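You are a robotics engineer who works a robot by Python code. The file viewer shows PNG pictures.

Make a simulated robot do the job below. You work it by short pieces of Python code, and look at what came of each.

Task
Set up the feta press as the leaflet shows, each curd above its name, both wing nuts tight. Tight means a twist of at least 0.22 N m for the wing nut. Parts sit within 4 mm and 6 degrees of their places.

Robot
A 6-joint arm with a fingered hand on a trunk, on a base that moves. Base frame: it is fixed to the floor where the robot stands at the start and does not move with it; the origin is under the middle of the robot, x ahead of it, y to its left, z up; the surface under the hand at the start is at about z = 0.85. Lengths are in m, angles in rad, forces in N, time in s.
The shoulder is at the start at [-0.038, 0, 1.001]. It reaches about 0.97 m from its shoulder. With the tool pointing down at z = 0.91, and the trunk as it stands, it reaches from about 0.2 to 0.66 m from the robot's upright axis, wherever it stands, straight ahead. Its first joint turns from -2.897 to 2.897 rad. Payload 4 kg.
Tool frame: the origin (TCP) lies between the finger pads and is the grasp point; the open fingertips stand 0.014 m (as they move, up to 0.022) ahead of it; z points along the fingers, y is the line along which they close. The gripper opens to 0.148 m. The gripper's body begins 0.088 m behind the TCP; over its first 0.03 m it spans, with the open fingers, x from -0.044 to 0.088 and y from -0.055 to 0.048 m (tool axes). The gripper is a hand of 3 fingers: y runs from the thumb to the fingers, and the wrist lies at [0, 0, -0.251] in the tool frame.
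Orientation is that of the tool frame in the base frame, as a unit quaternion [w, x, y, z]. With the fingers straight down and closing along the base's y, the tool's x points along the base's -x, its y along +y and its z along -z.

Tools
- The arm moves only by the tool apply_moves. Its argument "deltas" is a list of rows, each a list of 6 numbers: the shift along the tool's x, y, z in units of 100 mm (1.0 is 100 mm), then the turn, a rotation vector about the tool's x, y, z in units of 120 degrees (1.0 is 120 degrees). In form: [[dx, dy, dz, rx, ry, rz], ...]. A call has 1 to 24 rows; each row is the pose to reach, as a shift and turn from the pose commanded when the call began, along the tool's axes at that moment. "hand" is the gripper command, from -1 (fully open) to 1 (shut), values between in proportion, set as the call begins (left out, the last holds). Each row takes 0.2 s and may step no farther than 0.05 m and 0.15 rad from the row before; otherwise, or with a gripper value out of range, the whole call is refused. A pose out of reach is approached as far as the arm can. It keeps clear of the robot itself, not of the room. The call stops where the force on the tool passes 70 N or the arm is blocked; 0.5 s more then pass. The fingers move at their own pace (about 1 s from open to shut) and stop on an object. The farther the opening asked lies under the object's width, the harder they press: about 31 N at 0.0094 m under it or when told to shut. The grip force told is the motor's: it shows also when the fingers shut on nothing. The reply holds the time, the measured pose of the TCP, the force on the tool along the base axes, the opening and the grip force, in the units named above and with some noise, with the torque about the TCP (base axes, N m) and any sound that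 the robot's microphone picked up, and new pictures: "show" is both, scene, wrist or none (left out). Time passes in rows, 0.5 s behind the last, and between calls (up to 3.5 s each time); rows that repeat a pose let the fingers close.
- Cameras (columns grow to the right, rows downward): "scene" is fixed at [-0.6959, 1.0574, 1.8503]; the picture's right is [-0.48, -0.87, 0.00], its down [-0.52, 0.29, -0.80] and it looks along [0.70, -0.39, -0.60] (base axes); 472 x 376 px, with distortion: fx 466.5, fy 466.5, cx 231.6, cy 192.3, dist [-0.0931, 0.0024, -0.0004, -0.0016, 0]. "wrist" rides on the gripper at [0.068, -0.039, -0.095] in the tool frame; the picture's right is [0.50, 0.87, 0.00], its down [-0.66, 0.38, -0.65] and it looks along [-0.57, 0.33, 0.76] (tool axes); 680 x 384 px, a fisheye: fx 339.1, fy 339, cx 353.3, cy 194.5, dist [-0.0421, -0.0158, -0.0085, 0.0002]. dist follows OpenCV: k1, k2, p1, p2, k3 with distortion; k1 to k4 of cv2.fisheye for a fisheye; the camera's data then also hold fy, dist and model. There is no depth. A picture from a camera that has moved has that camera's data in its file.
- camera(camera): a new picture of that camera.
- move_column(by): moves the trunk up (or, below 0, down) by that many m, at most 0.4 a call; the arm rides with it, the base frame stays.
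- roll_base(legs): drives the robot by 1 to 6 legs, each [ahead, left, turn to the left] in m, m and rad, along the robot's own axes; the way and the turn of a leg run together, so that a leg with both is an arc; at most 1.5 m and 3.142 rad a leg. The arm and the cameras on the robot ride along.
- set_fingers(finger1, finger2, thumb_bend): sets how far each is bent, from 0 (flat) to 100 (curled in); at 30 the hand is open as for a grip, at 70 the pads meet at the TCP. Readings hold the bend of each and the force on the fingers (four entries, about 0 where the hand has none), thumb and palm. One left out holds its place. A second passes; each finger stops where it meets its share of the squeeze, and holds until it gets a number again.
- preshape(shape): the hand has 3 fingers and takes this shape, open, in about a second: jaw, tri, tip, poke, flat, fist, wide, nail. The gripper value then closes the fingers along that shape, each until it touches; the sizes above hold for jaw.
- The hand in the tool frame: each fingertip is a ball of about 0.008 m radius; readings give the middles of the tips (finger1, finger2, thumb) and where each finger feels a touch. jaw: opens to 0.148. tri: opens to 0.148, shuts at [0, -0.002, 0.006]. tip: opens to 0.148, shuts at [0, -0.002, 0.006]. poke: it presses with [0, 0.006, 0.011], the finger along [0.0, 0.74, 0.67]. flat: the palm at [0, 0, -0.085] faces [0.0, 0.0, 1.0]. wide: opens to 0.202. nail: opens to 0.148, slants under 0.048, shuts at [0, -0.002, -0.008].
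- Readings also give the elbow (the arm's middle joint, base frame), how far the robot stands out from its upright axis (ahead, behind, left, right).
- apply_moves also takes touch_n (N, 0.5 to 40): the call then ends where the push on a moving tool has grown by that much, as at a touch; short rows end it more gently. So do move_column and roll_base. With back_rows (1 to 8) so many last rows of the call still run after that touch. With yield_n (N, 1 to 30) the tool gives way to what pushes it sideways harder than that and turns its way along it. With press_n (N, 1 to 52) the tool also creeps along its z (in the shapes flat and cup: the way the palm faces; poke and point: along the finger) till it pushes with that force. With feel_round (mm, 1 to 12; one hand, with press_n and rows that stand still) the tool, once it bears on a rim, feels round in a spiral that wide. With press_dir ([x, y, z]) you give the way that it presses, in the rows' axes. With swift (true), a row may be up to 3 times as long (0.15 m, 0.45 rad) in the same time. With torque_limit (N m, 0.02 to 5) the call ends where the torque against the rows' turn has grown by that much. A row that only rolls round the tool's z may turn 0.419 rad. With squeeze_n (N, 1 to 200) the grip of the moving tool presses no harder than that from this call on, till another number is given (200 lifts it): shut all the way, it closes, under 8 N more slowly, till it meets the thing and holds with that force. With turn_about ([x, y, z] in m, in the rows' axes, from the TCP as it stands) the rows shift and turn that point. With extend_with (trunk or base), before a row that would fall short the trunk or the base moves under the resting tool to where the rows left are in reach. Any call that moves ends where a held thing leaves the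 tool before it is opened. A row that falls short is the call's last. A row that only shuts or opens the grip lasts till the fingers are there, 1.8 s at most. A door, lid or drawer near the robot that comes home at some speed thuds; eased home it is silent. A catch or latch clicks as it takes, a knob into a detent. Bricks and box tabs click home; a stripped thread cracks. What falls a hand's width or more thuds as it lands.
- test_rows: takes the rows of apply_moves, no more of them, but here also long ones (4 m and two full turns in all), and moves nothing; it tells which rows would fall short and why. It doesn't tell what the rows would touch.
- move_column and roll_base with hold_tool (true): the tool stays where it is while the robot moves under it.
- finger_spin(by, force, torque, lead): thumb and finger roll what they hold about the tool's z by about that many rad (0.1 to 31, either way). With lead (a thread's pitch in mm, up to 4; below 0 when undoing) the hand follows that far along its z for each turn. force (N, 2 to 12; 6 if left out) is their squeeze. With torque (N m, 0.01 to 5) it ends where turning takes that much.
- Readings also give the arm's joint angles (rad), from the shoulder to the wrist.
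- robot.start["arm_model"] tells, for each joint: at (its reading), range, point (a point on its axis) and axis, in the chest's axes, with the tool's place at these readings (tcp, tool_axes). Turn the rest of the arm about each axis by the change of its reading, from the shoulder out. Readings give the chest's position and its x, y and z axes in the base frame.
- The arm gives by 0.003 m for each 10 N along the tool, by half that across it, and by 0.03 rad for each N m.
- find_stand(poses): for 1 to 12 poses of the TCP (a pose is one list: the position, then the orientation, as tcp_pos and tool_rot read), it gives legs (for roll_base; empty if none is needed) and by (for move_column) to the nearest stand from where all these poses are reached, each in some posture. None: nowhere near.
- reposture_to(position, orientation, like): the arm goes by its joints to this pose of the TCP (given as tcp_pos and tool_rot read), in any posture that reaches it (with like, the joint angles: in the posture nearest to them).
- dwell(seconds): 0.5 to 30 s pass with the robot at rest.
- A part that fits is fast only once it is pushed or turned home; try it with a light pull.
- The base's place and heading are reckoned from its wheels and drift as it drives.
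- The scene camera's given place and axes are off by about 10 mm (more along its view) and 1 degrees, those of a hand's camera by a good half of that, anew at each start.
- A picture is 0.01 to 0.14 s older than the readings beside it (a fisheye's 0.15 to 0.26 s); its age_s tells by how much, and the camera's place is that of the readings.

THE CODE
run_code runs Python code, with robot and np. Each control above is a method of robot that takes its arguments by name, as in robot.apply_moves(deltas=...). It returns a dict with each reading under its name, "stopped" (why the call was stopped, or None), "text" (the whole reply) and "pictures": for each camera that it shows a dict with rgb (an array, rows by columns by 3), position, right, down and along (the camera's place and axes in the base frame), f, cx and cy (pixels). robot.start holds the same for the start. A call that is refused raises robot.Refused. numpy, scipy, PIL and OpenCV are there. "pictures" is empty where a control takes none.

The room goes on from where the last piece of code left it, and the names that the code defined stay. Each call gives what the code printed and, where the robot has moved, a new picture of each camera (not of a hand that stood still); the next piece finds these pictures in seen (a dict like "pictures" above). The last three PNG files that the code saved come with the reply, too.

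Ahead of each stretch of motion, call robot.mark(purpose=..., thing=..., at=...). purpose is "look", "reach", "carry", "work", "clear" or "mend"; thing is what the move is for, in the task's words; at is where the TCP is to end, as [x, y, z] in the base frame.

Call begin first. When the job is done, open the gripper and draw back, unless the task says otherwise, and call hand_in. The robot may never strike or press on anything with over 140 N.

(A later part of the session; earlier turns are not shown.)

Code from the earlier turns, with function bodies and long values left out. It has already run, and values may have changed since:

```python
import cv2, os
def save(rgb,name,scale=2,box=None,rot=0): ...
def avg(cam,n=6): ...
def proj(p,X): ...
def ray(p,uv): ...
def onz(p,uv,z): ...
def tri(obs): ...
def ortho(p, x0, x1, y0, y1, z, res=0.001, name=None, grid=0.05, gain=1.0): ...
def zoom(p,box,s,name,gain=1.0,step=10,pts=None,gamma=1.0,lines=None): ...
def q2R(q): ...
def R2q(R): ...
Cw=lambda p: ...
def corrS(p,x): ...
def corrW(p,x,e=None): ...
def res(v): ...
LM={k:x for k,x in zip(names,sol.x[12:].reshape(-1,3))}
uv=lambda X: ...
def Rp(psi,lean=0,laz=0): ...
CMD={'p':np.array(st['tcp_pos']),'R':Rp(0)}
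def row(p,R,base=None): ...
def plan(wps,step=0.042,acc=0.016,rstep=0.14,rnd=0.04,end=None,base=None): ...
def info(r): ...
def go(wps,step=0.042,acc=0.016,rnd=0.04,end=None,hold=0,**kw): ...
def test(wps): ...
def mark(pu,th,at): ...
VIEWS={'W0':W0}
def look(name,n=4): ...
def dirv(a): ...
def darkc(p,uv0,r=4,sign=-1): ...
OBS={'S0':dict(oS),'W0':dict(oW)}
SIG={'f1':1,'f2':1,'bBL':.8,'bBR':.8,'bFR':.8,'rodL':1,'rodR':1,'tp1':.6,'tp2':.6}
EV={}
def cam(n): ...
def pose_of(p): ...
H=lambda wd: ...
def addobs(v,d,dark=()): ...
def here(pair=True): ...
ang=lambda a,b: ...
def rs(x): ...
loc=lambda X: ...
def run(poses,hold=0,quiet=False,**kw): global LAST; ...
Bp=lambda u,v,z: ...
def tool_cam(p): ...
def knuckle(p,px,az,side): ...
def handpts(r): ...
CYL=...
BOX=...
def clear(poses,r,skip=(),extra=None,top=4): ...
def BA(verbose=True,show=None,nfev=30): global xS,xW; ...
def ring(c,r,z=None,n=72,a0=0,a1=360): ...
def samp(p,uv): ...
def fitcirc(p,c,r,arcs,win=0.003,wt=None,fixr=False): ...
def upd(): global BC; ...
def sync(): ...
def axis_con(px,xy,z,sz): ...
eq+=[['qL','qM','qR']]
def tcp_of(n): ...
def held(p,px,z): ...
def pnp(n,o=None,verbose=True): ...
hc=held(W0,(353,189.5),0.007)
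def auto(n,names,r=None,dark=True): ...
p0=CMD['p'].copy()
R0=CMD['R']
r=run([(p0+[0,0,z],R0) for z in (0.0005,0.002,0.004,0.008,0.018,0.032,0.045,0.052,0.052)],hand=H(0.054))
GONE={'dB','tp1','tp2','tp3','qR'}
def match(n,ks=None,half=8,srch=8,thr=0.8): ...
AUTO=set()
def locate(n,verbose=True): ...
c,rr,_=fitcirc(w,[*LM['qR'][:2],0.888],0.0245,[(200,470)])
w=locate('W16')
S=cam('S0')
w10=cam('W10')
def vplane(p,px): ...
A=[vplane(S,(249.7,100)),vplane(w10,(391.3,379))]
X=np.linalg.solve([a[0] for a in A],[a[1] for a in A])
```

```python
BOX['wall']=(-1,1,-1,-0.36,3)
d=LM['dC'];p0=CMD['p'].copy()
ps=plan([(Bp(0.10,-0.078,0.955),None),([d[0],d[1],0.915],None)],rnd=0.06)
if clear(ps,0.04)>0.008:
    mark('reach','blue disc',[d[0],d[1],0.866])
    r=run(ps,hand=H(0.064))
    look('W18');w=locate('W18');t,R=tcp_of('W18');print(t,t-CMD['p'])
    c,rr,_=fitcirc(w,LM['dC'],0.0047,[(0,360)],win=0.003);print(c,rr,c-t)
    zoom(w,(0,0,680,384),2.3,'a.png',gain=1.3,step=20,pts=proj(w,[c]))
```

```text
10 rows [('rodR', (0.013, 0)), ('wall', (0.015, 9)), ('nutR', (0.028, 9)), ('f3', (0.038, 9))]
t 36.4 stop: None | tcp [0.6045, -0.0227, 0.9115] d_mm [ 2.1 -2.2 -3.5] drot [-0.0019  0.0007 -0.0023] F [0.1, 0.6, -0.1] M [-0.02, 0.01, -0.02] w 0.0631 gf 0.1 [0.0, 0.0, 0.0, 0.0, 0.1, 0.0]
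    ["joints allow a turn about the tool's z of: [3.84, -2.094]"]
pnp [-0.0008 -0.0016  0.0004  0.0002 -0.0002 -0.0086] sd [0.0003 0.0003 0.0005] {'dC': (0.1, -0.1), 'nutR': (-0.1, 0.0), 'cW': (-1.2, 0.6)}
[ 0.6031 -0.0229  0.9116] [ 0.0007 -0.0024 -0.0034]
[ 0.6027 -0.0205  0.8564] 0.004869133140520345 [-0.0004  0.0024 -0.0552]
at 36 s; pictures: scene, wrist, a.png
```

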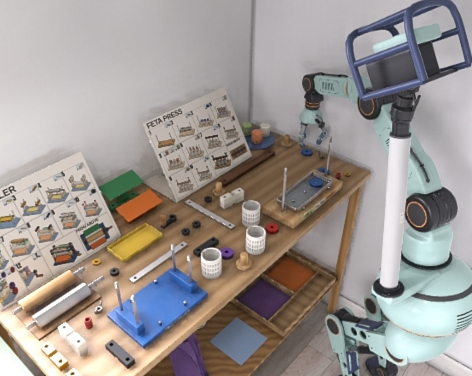

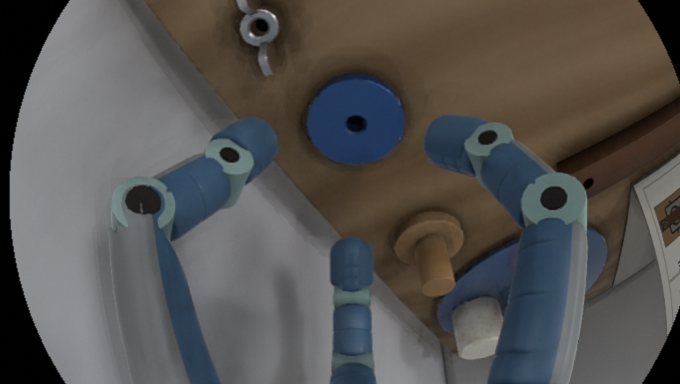

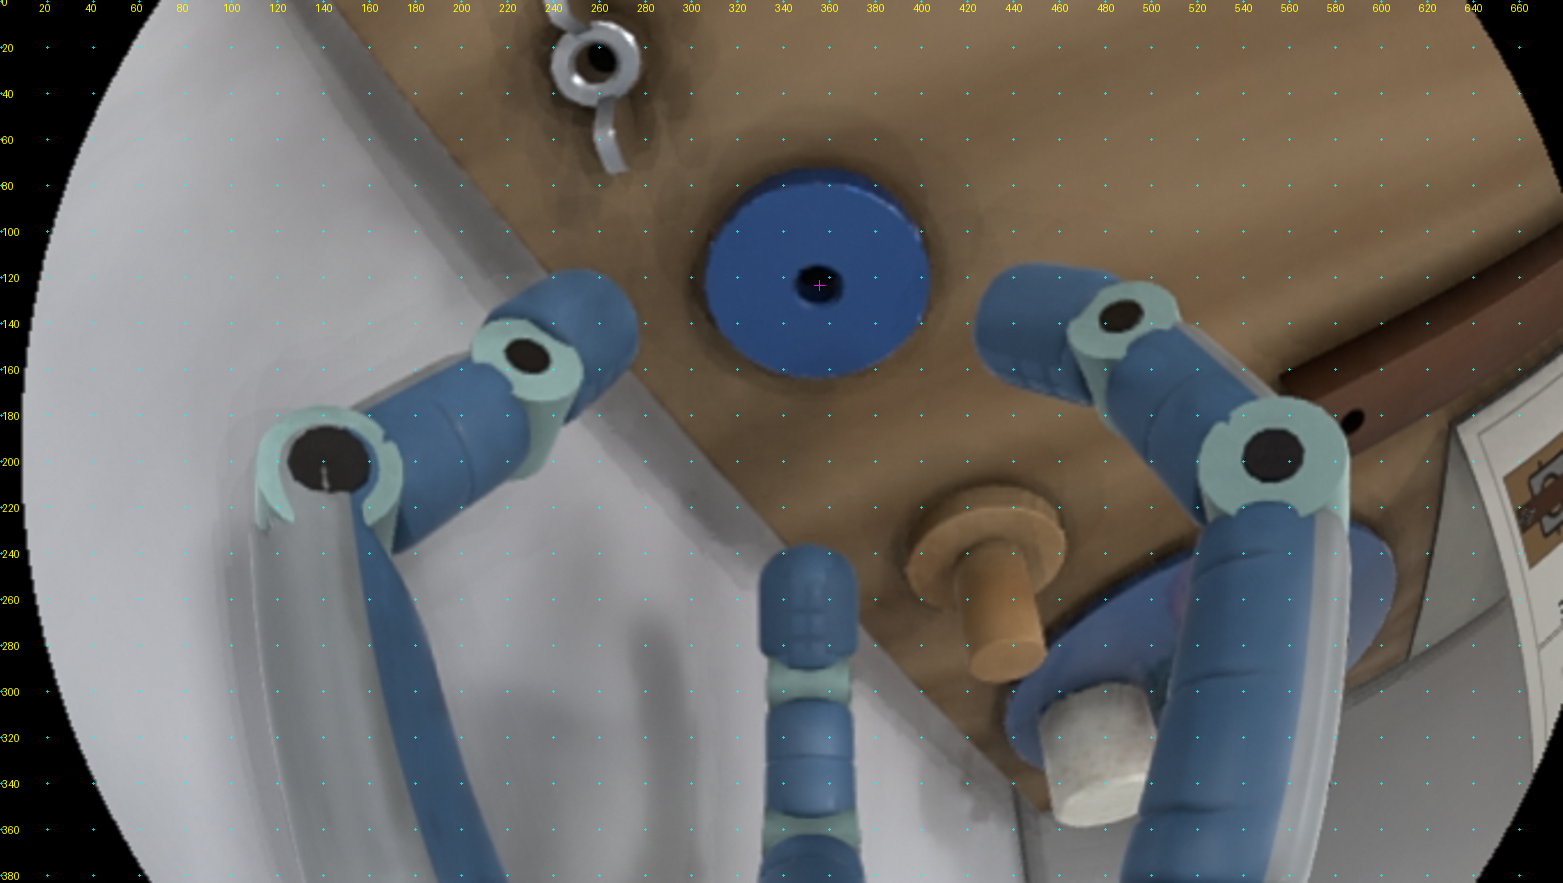

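```python
addobs('W18',{'dC':(355.5,123.4),'nutR':(258.5,27),'f3':(437.3,285.3),'barR':(587,182.5)},dark={'barR':8})
OBS['S0']['f3']=(286.5,135.2);SIG['f3']=0.8;eq[4].append('f3')
def rel(n,X):
    """commanded position that brings the tool from where view n shows it to X"""
    return VIEWS[n]['cmd']['p']+np.asarray(X)-tcp_of(n)[0]
def shift(n):
    # re-base the commanded pose on the measured one
    CMD['p']=CMD['p']+tcp_of(n)[0]-VIEWS[n]['cmd']['p'];VIEWS[n]['cmd']['p']=tcp_of(n)[0].copy()
shift('W18')
def pick_disc(c):
    go([([c[0],c[1],0.871],None)],step=0.025,acc=0.012,end=0.008)
    r=go([([c[0],c[1],0.860],None)],step=0.003,acc=0.003,touch_n=2.5)
    r=run([(CMD['p']+[0,0,0.0005],CMD['R'])],hold=4,hand=1,squeeze_n=8)
    print(r['fingertips']);return r
r=pick_disc(c)
GONE.add('dC');del CYL['dC']
q=LM['qM'];p0=CMD['p'].copy()
ps=plan([(p0+[-0.003,0.008,0.04],None),(Bp(0.11,-0.07,0.945),None),([q[0],q[1],0.94],None),([q[0],q[1],0.917],None)],rnd=0.05,end=0.008)
if 0.04<r['width']<0.05 and r['finger_force']>5 and clear(ps,0.03,extra=[[0,0,0.004,0.012]],skip=['tray'])>0.008:
    mark('carry','blue disc',[q[0],q[1],0.90])
    r=run(ps);print(r['fingertips'])
    look('W19');w=locate('W19');t,R=tcp_of('W19');print(t,t-CMD['p'],'err',q-(t+R@hc))
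    zoom(w,(0,0,680,384),2.3,'a.png',gain=1.3,step=20,pts=proj(w,[q,t+R@hc]))
```

```text
t 37.7 stop: None | tcp [0.6023, -0.0184, 0.8714] d_mm [-0.4  2.1  0.4] drot [-0.0019  0.0007 -0.0023] F [0.0, 0.2, 0.1] M [0.0, -0.01, -0.01] w 0.0631 gf 0.1 [0.0, 0.0, 0.0, 0.0, 0.1, 0.1]
    ["joints allow a turn about the tool's z of: [3.84, -2.094]"]
t 39.1 stop: stopped in row 4: the force on the tool changed by as much as was asked; the commanded pose now lies on the row's line, as far along as the tool got | tcp [0.6027, -0.0192, 0.8643] d_mm [-0.   1.3 -1.9] drot [-0.0019  0.0007 -0.0023] F [0.0, 0.2, 0.6] M [0.02, 0.03, 0.01] w 0.0635 gf 0.0 [0.5, 0.0, 0.1, 0.0, 0.1, 0.1]
    ['touch: [[0.0338, 0.0206, 0.0146], -, -]', "joints allow a turn about the tool's z of: [3.84, -2.094]", "stopped in row 4: the force on the tool changed by as much as was asked; the commanded pose now lies on the row's line, as far along as the tool got"]
t 40.8 stop: None | tcp [0.6027, -0.0192, 0.8645] d_mm [-0.   1.3 -2.2] drot [-0.0019  0.0007 -0.0023] F [-0.1, -0.2, -0.5] M [0.0, -0.01, 0.01] w 0.0436 gf 7.8 [6.6, 6.2, 0.0, 0.0, 6.9, 0.1]
    ['mean force: [-0.05, 0.03, 0.02]', 'touch: [[0.0226, 0.013, 0.0061], [-0.0206, 0.0116, 0.0061], [0.0, -0.0227, 0.0059]]', "joints allow a turn about the tool's z of: [3.84, -2.094]"]
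[[0.0268, 0.016, 0.0059], [-0.0264, 0.0148, 0.0062], [-0.0004, -0.0276, 0.0062]]
13 rows [('nutR', (0.007, 0)), ('wall', (0.016, 0)), ('board', (0.023, 12)), ('f3', (0.029, 0))]
at 41 s; pictures: scene, wrist
```

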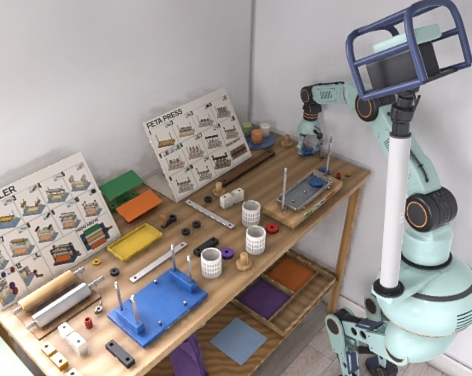

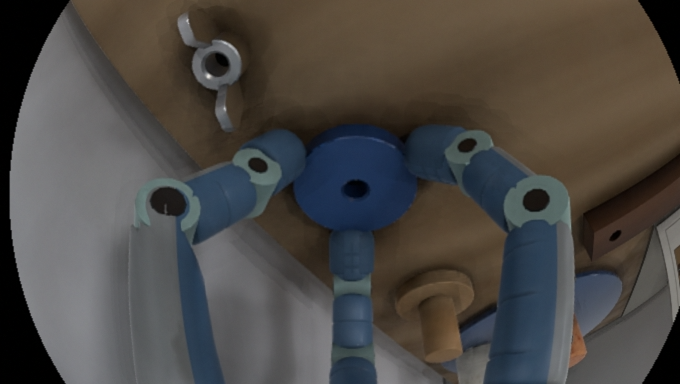

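```python
look('W18b')
mark('carry','blue disc',[q[0],q[1],0.90])
r=run(ps);print(r['fingertips'])
look('W19');w=locate('W19');t,R=tcp_of('W19')
def held_hole(n,z=0.007,r=0.0047):
    p=tool_cam(VIEWS[n]);c,rr,e=fitcirc(p,[0,0,z],0.0245,[(40,90),(100,130),(170,250)],win=0.003,fixr=True)
    c2,r2,e2=fitcirc(p,c,r,[(0,360)],win=0.0015);print('held',c,e,c2,r2,e2);return c2
print(held_hole('W14'));h=held_hole('W19')
print(t,t-CMD['p'],'err',q-(t+R@h))
zoom(w,(0,0,680,384),2.3,'a.png',gain=1.3,step=20,pts=proj(w,[q,t+R@h]))
zoom(VIEWS['W18b'],(160,0,280,140),8,'b.png',gain=1.5,step=10)
```

```text
t 43.9 stop: None | tcp [0.3442, 0.1842, 0.9158] d_mm [ 1.3 -0.4 -1.2] drot [-0.0019  0.0007 -0.0023] F [0.3, 0.6, 0.0] M [0.01, -0.02, -0.03] w 0.0433 gf 8.4 [6.9, 6.5, 0.0, 0.1, 6.7, 0.1]
    ['touch: [[0.0228, 0.0134, 0.0062], [-0.0205, 0.0115, 0.0053], [0.0004, -0.0213, 0.0062]]', "joints allow a turn about the tool's z of: [3.316, -2.618]"]
[[0.0268, 0.016, 0.0059], [-0.0261, 0.0157, 0.0046], [-0.0004, -0.0276, 0.0062]]
pnp [-0.0002  0.0015 -0.0004 -0.001   0.0005 -0.0002] sd [0.0003 0.0003 0.0003] {'slvR': (0.4, -0.6), 'wbR': (-0.5, -0.1), 'bBR': (0.2, 0.3), 'bFR': (-0.7, -0.3), 'f1': (0.1, 1.3), 'pFR': (0.2, 1.6), 'qL': (0.2, -0.5)}
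held [-0.0018  0.0008  0.007 ] 0.00033702417620636374 [-0.0008  0.0012  0.007 ] 0.004661649953550405 0.00012001593143331178
[-0.0008  0.0012  0.007 ]
held [0.0001 0.0019 0.007 ] 0.00030660330576520387 [-0.0002  0.002   0.007 ] 0.004660612406709351 0.00016947785320481704
[0.3425 0.187  0.9162] [-0.0005  0.0024 -0.0008] err [-0.001  -0.0038 -0.0236]
at 44 s; pictures: scene, wrist, a.png, b.png
```

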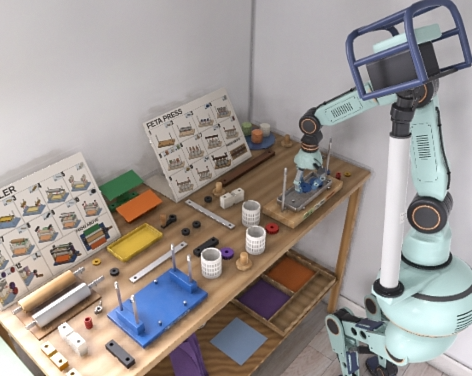

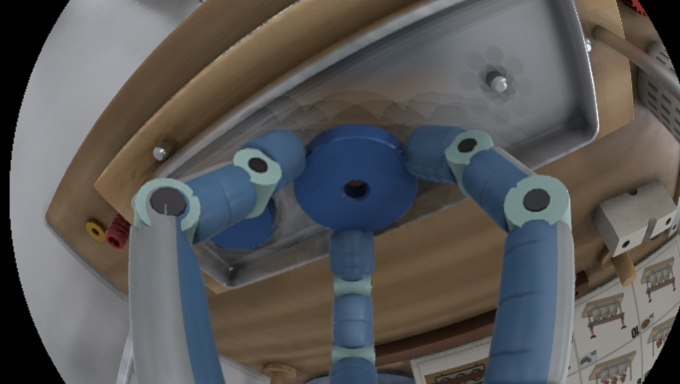

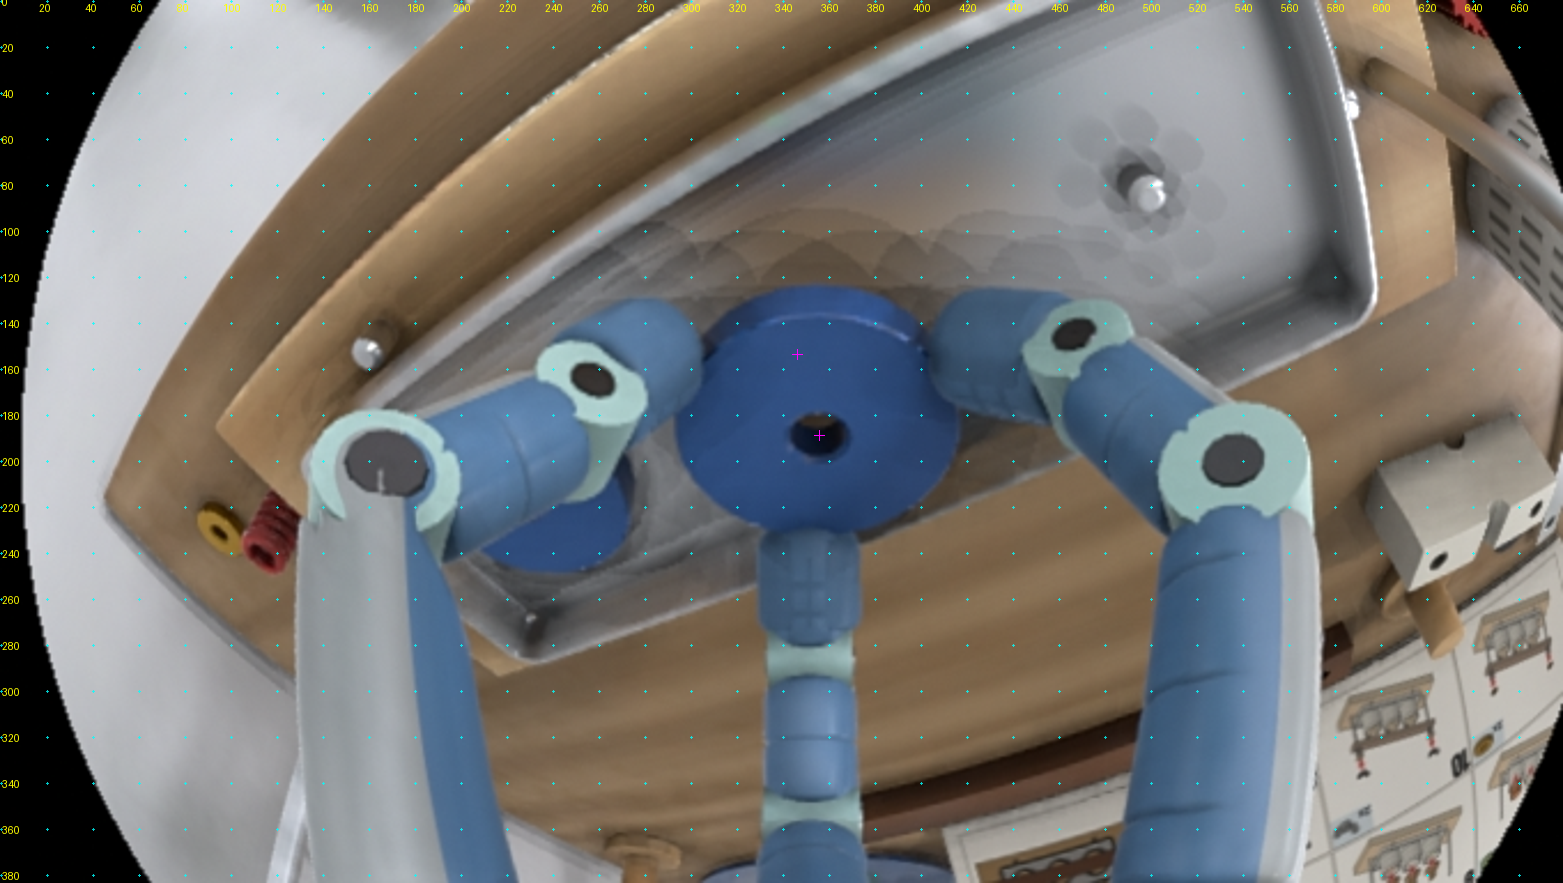

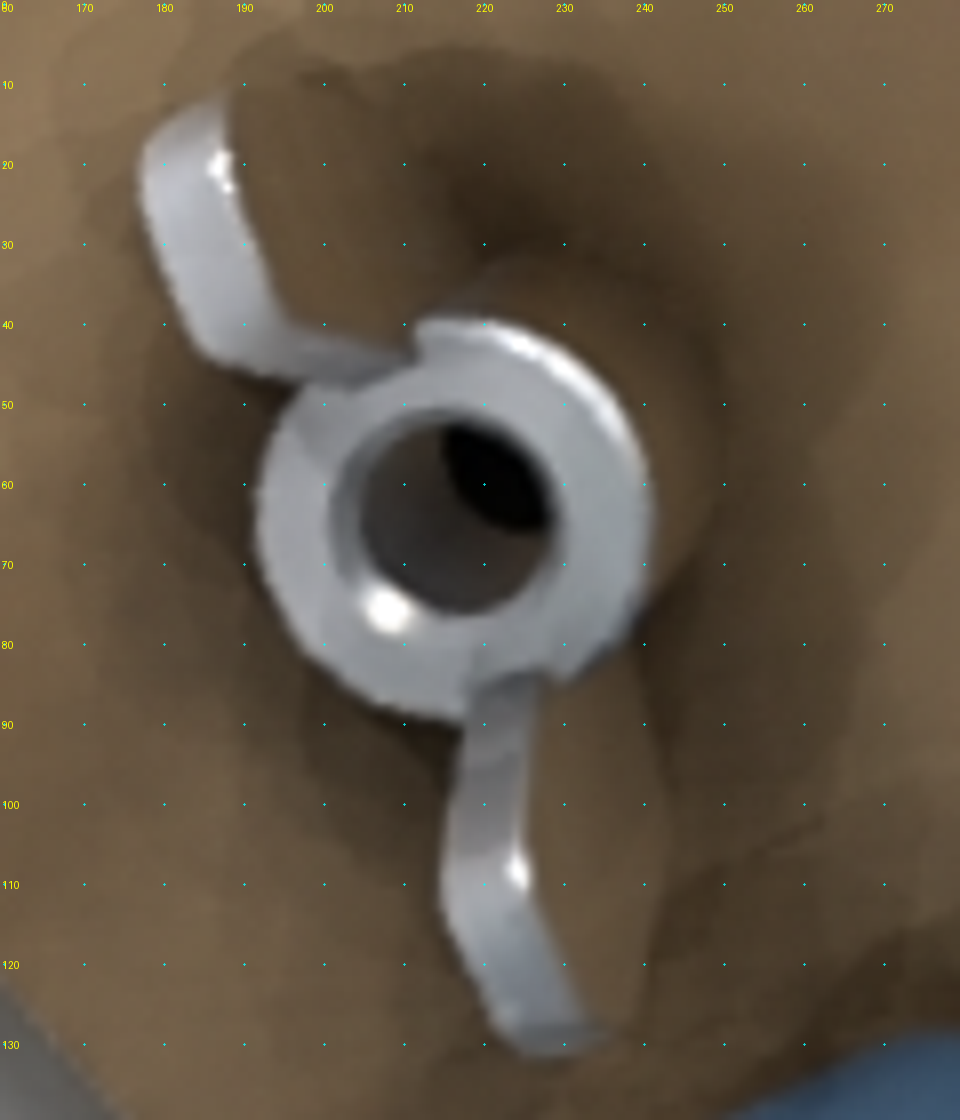

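```python
def errof(n,target,h):
    t,R=tcp_of(n);e=np.asarray(target)-(t+R@h);print(n,'tcp',t,'off cmd',t-VIEWS[n]['cmd']['p'],'err mm',(e*1000).round(1));return e
e=errof('W19',q,h);shift('W19')
r=go([(CMD['p']+[e[0],e[1],-0.008],None)],step=0.005,acc=0.005)
look('W20');w=locate('W20');e=errof('W20',q,h)
if np.hypot(*e[:2])<0.0013:
    p0=CMD['p']+[e[0]*.7,e[1]*.7,0]
    r=go([([p0[0],p0[1],p0[2]-0.002],None),([p0[0],p0[1],0.8985],None)],step=0.002,acc=0.002,touch_n=6,rnd=0.001)
    look('W21');w=locate('W21');e=errof('W21',q,h)
zoom(w,(170,60,540,320),4,'a.png',gain=1.3,step=10,pts=proj(w,[q]))
```

```text
W19 tcp [0.3425 0.187  0.9162] off cmd [-0.0005  0.0024 -0.0008] err mm [ -1.   -3.8 -23.6]
t 44.5 stop: None | tcp [0.3432, 0.1807, 0.907] d_mm [ 1.7 -2.5 -1.2] drot [-0.0019  0.0007 -0.0023] F [-0.7, -0.3, 0.0] M [0.01, 0.02, 0.01] w 0.0433 gf 7.5 [6.9, 6.5, 0.1, 0.0, 6.8, 0.0]
    ['touch: [[0.0223, 0.0129, 0.0057], [-0.0206, 0.0123, 0.0055], [0.0014, -0.0222, 0.006]]', "joints allow a turn about the tool's z of: [3.316, -2.618]"]
pnp [ 0.0014  0.0018  0.0026 -0.0006 -0.0003 -0.0006] sd [0.0003 0.0006 0.0004] {'washR': (-0.4, -0.1), 'slvR': (0.8, 0.6), 'wbR': (-0.0, -0.1), 'bBR': (0.4, 0.0), 'bFR': (-1.1, -1.0), 'f1': (0.5, 0.9), 'pFR': (0.4, 0.5)}
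W20 tcp [0.3431 0.1834 0.9098] off cmd [0.0016 0.0002 0.0016] err mm [ -1.6  -0.2 -17.2]
at 45 s; pictures: scene, wrist, a.png
```

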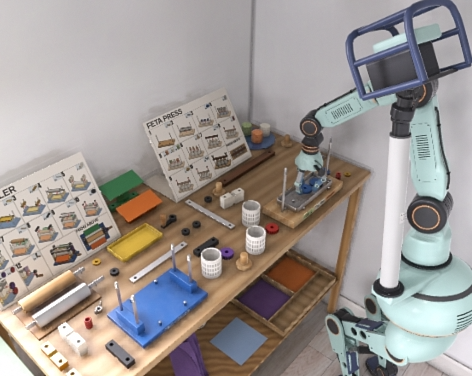

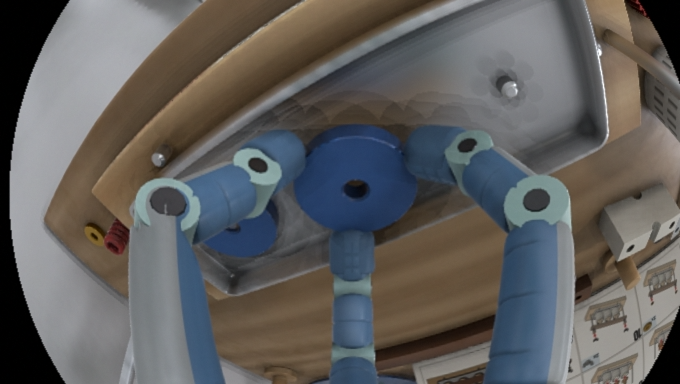

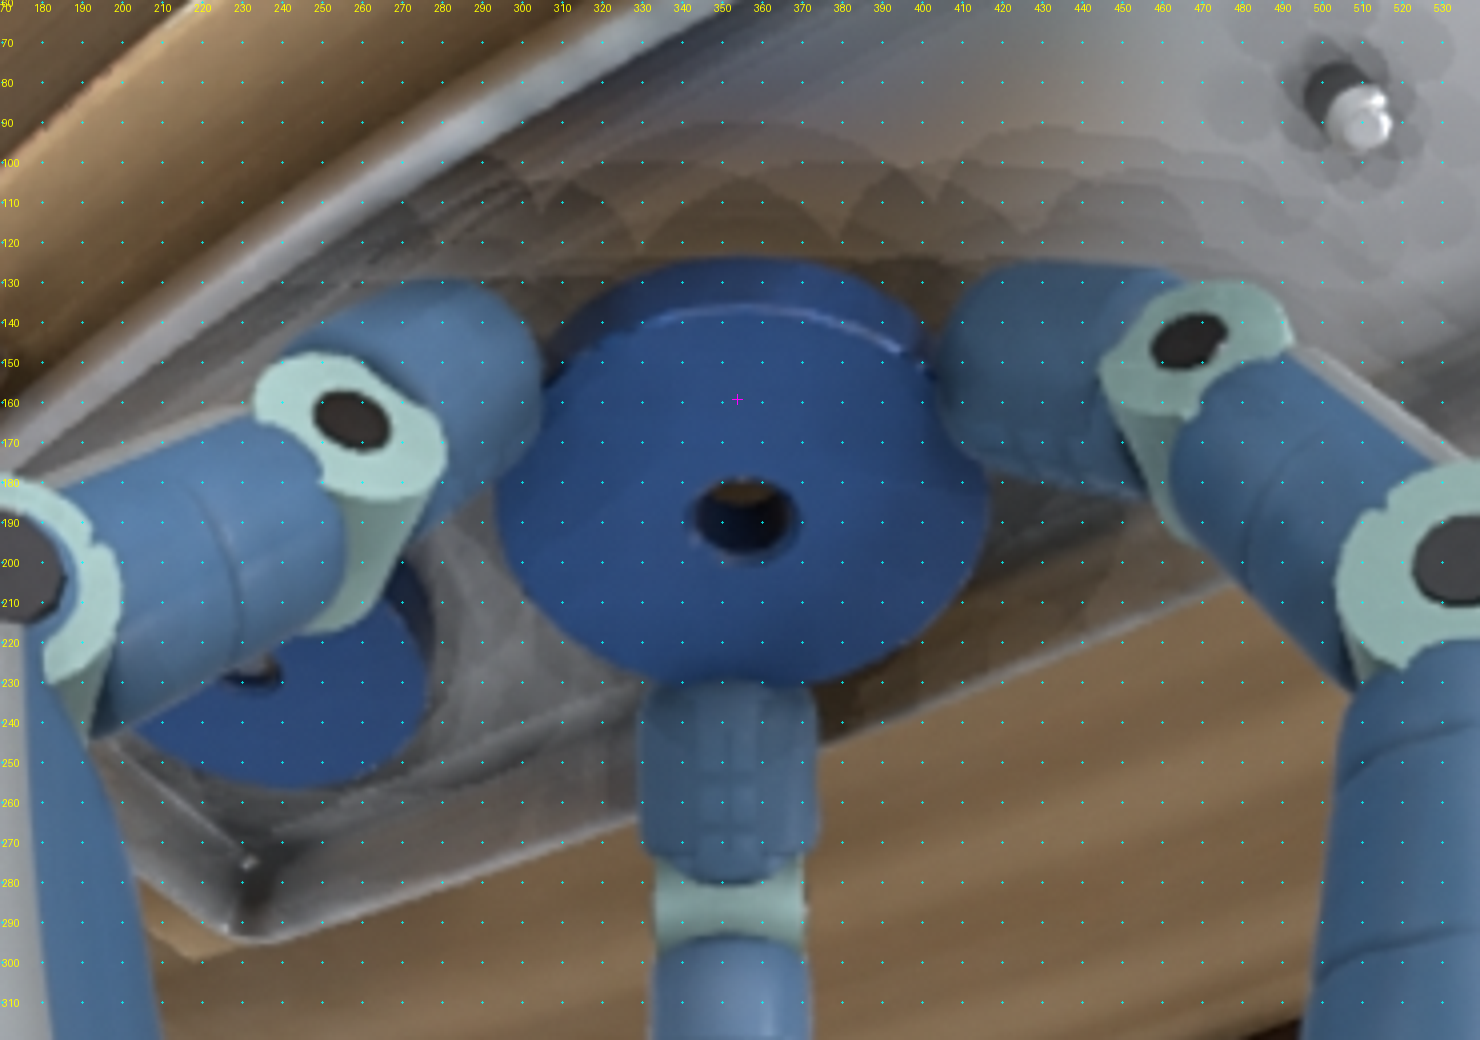

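```python
r=robot.dwell(seconds=0.5);LAST=r;info(r)
look('W21');w=locate('W21');e=errof('W21',q,h);print(pose_of(VIEWS['W21'])[0],np.abs(VIEWS['W21']['rgb']-VIEWS['W20']['rgb']).mean())
for n in ('W20','W21'): print(VIEWS[n]['obs']['pFR'],proj(cam(n),LM['qL']))
zoom(w,(170,60,540,320),4,'a.png',gain=1.3,step=10,pts=proj(w,[q,LM['qL']]))
```

```text
t 45.0 stop: None | tcp [0.3431, 0.1806, 0.9072] d_mm [ 1.6 -2.6 -1. ] drot [-0.0019  0.0007 -0.0023] F [0.1, 0.1, 0.0] M [0.02, -0.05, -0.01] w 0.0433 gf 7.9 [6.9, 6.5, 0.0, 0.1, 6.8, 0.0]
    ['mean force: [0.04, -0.48, -0.63]', 'touch: [[0.0216, 0.012, 0.0065], [-0.0208, 0.0121, 0.005], [0.0015, -0.0231, 0.006]]']
pnp [ 0.0003  0.001   0.0006 -0.0011 -0.0005 -0.0009] sd [0.0003 0.0003 0.0003] {'washR': (0.1, 0.2), 'slvR': (0.8, 0.3), 'wbR': (-0.4, 0.1), 'bBR': (-0.4, -0.2), 'bFR': (-1.0, -1.1), 'f1': (-0.1, 1.1), 'pFR': (0.2, 1.2), 'qL': (0.3, -0.9)}
W21 tcp [0.3419 0.1825 0.908 ] off cmd [ 0.0003 -0.0007 -0.0002] err mm [ -0.4   0.7 -15.4]
[0.3416 0.1815 0.9074] 7.325923904718137
(156.8958550170064, 157.89255622774363) [[512.4235  88.308 ]]
(158.03775655850768, 161.21203319728374) [[515.9928  92.9078]]
at 45 s; pictures: scene, wrist, a.png
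```

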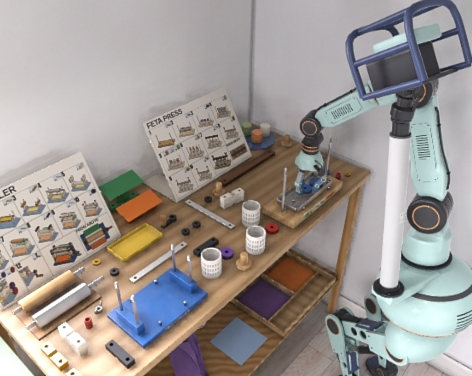

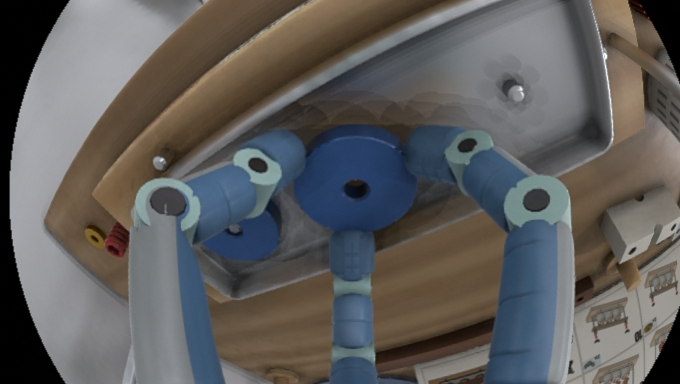

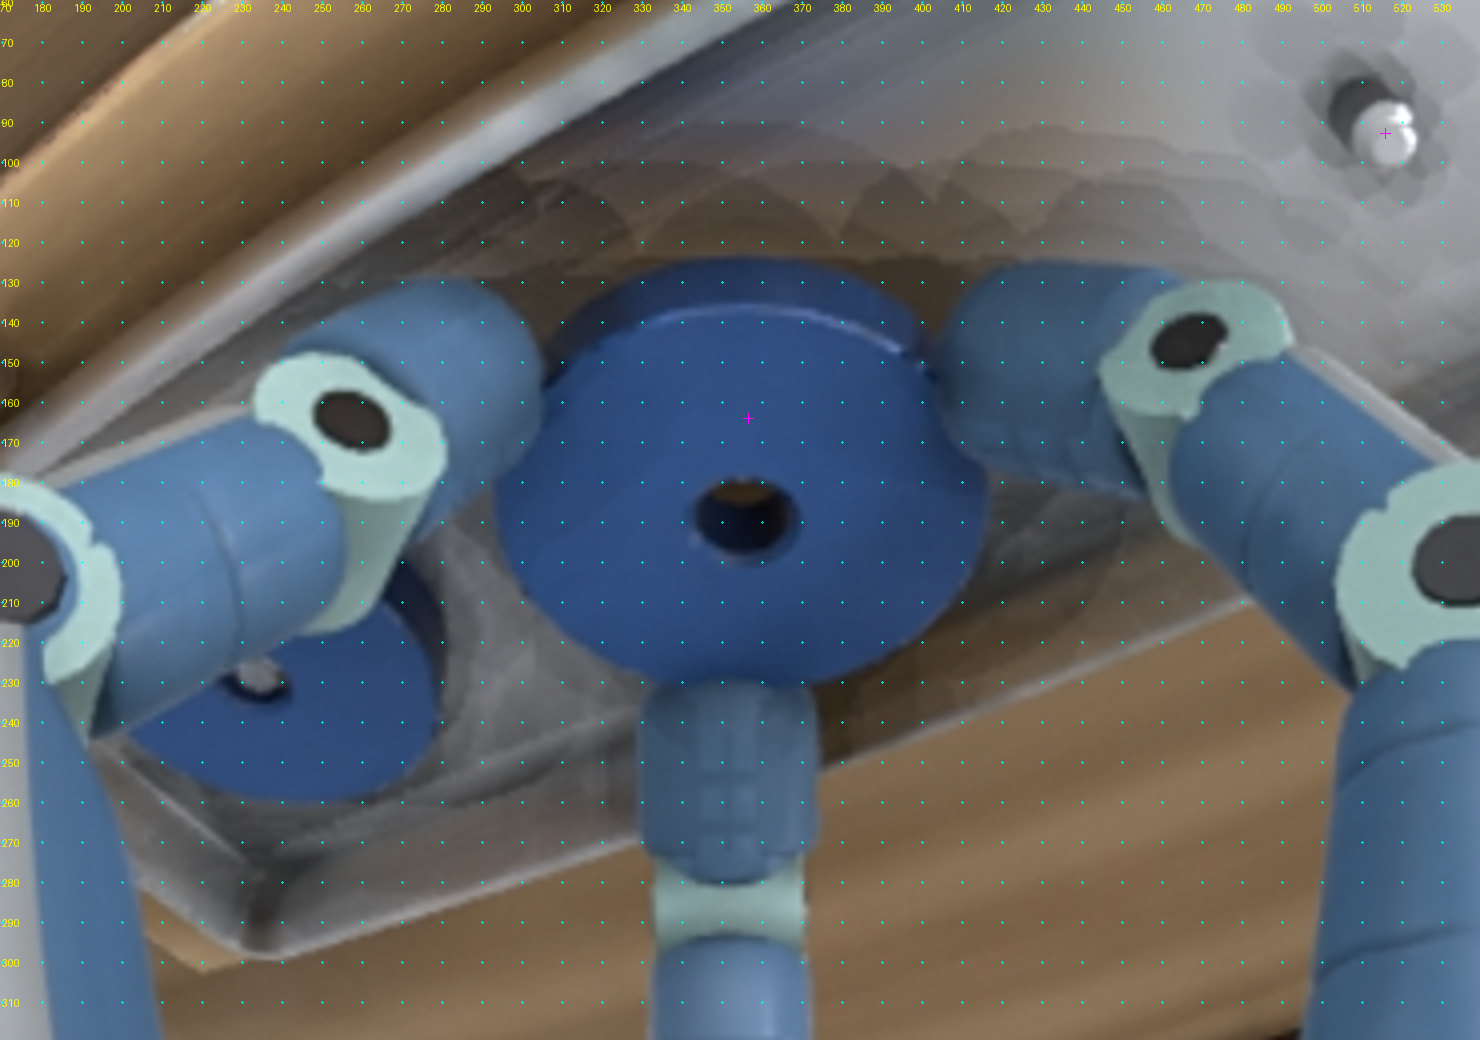

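```python
def see(n,loc_=True,wait=True):
    global LAST
    if wait: LAST=robot.dwell(seconds=0.5)
    w=look(n)
    return locate(n) if loc_ else w
shift('W21')
p0=CMD['p']+[e[0]*.7,e[1]*.7,0]
r=go([([p0[0],p0[1],p0[2]-0.002],None),([p0[0],p0[1],0.8985],None)],step=0.002,acc=0.002,touch_n=6,rnd=0.001)
w=see('W22');e=errof('W22',q,h)
zoom(w,(170,60,540,320),4,'a.png',gain=1.3,step=10,pts=proj(w,[q]))
```

```text
t 46.3 stop: None | tcp [0.3414, 0.1819, 0.9002] d_mm [-0.2 -1.1  1.7] drot [-0.0026 -0.0012 -0.0023] F [-0.4, 0.8, 1.6] M [-0.01, -0.09, 0.0] w 0.0433 gf 8.0 [7.4, 9.3, 0.0, 0.1, 7.5, 0.1]
    ['touch: [[0.0235, 0.0126, 0.0053], [-0.025, 0.0172, 0.0034], [0.0002, -0.0224, 0.0057]]', "joints allow a turn about the tool's z of: [3.316, -2.618]"]
pnp [-0.0005  0.0014  0.0001  0.0005 -0.0013 -0.0015] sd [0.0004 0.0004 0.0004] {'washR': (0.5, 0.3), 'slvR': (1.3, 0.6), 'wbR': (-0.6, 0.2), 'bBR': (-1.2, -0.4), 'bFR': (-0.9, -0.8), 'f1': (0.0, 0.8), 'qL': (0.3, -0.6)}
W22 tcp [0.3408 0.1835 0.8994] off cmd [-0.0008  0.0005  0.0009] err mm [ 0.7 -0.3 -6.9]
at 47 s; pictures: scene, wrist, a.png
```

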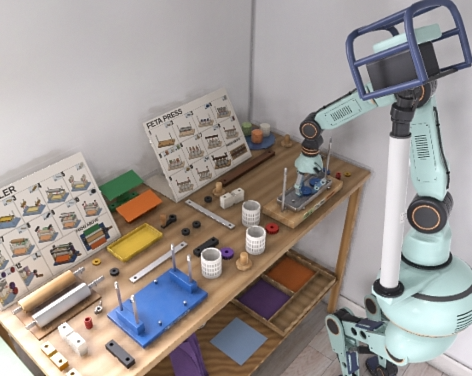

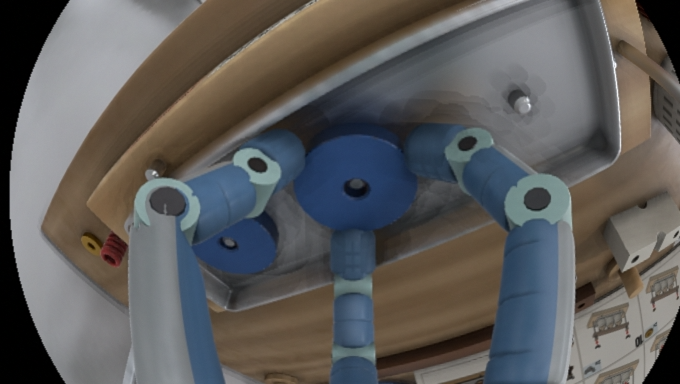

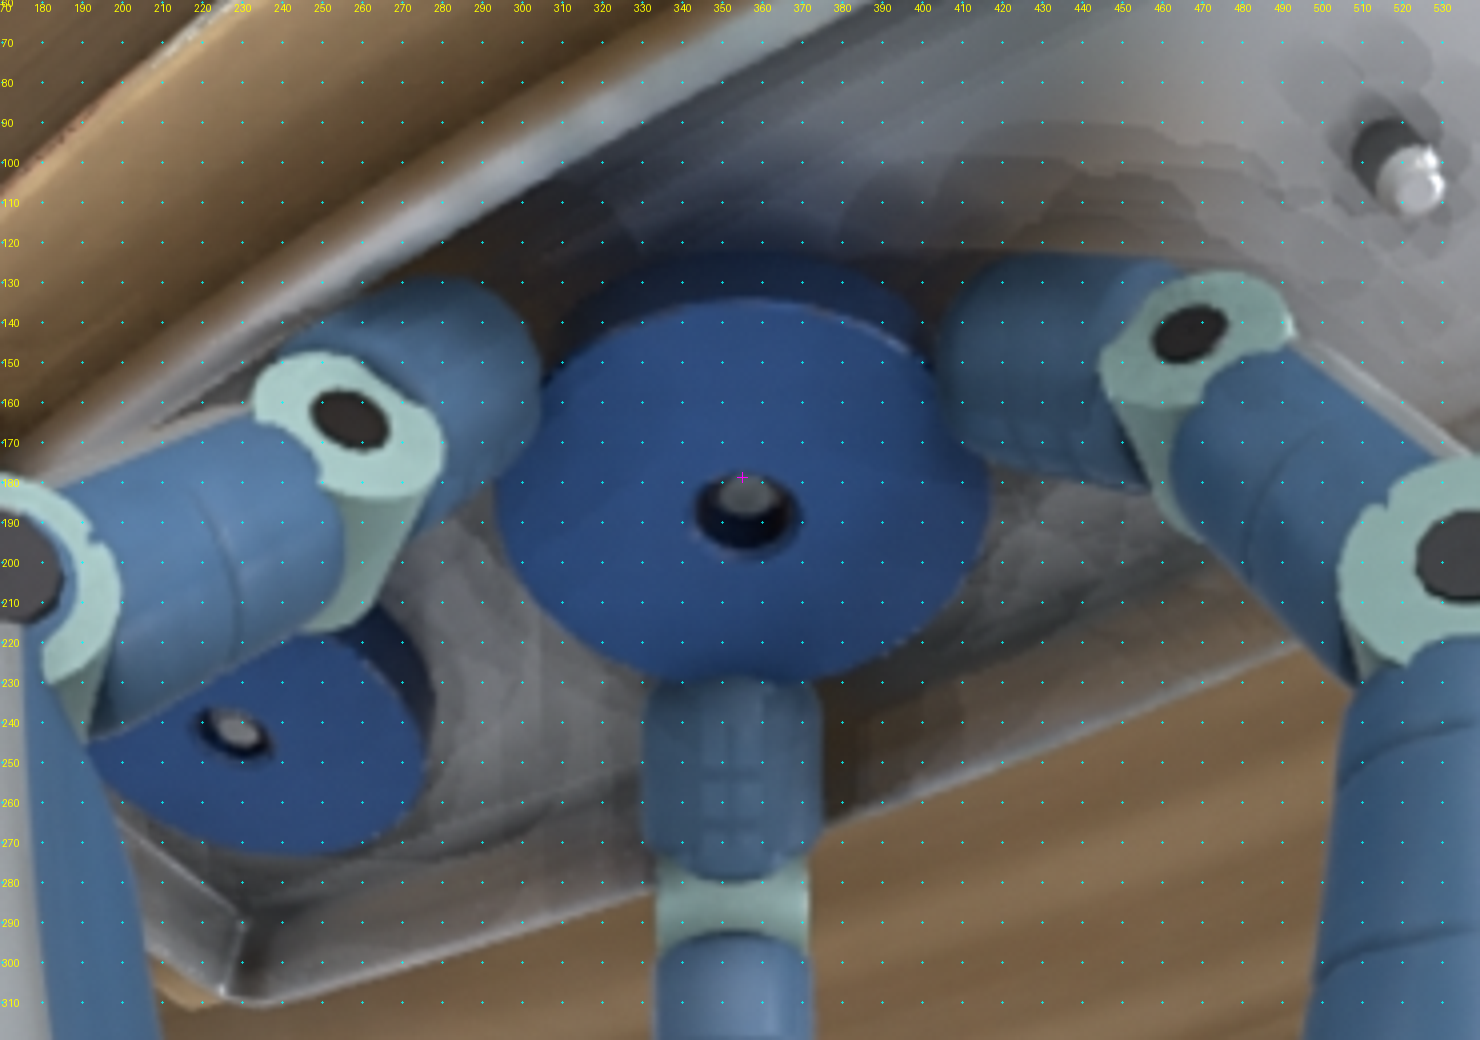

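```python
GONE.add('qM')
p0=CMD['p'].copy();R0=CMD['R'].copy();d=LM['dA']
rel_rows=[(p0+[0,0,z],R0) for z in (0.0005,0.002,0.004,0.009,0.02)]
b={'p':rel_rows[-1][0],'R':R0}
ps=plan([(p0+[0.003,0,0.05],R0),(Bp(0.14,-0.07,0.95),Rp(-20)),(Bp(0.135,-0.21,0.935),Rp(15)),([d[0],d[1],0.918],Rp(20))],rnd=0.06,base=b)
if clear(rel_rows+ps,0.036,skip=['tray','board'])>0.01:
    mark('clear','blue disc',p0+[0,0,0.04])
    r=run(rel_rows+ps[:2],hand=H(0.054))
    mark('reach','blue disc',[d[0],d[1],0.866])
    r=run(ps[2:],hand=H(0.063))
    w=see('W23');t,R=tcp_of('W23');print(t,t-CMD['p'])
    c,rr,_=fitcirc(w,LM['dA'],0.0047,[(0,360)],win=0.003);print(c,rr,c-t)
    zoom(w,(0,0,680,384),2.3,'a.png',gain=1.3,step=20,pts=proj(w,[c]))
```

```text
18 rows [('rodR', (0.02, 17)), ('slvR', (0.037, 17)), ('dA', (0.045, 17)), ('nutR', (0.047, 15))]
t 49.3 stop: None | tcp [0.3617, 0.1805, 0.9482] d_mm [ 0.5 -0.8 -0.5] drot [-0.0006 -0.0019  0.0022] F [0.4, -0.5, -0.1] M [0.02, 0.0, -0.03] w 0.0537 gf 0.0 [0.1, 0.0, 0.1, 0.0, 0.1, 0.0]
    ["joints allow a turn about the tool's z of: [3.316, -2.618]"]
t 52.1 stop: None | tcp [0.448, 0.0133, 0.9194] d_mm [-1.7  1.5  1.4] drot [ 0.0027 -0.0036  0.0049] F [0.3, -0.4, -0.5] M [-0.03, 0.0, 0.0] w 0.061 gf 0.1 [0.0, 0.0, 0.1, 0.0, 0.0, 0.1]
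    ["joints allow a turn about the tool's z of: [4.887, -1.047]"]
pnp [-0.0011 -0.001  -0.0011 -0.0012  0.0005  0.0077] sd [0.0005 0.0004 0.0011] {'dA': (-0.0, -0.1), 'barL': (0.1, -0.1)}
[0.4479 0.012  0.9179] [-0.0019  0.0002 -0.0001]
[0.4499 0.0123 0.8564] 0.004911844599432497 [ 0.002   0.0003 -0.0615]
at 53 s; pictures: scene, wrist, a.png
```

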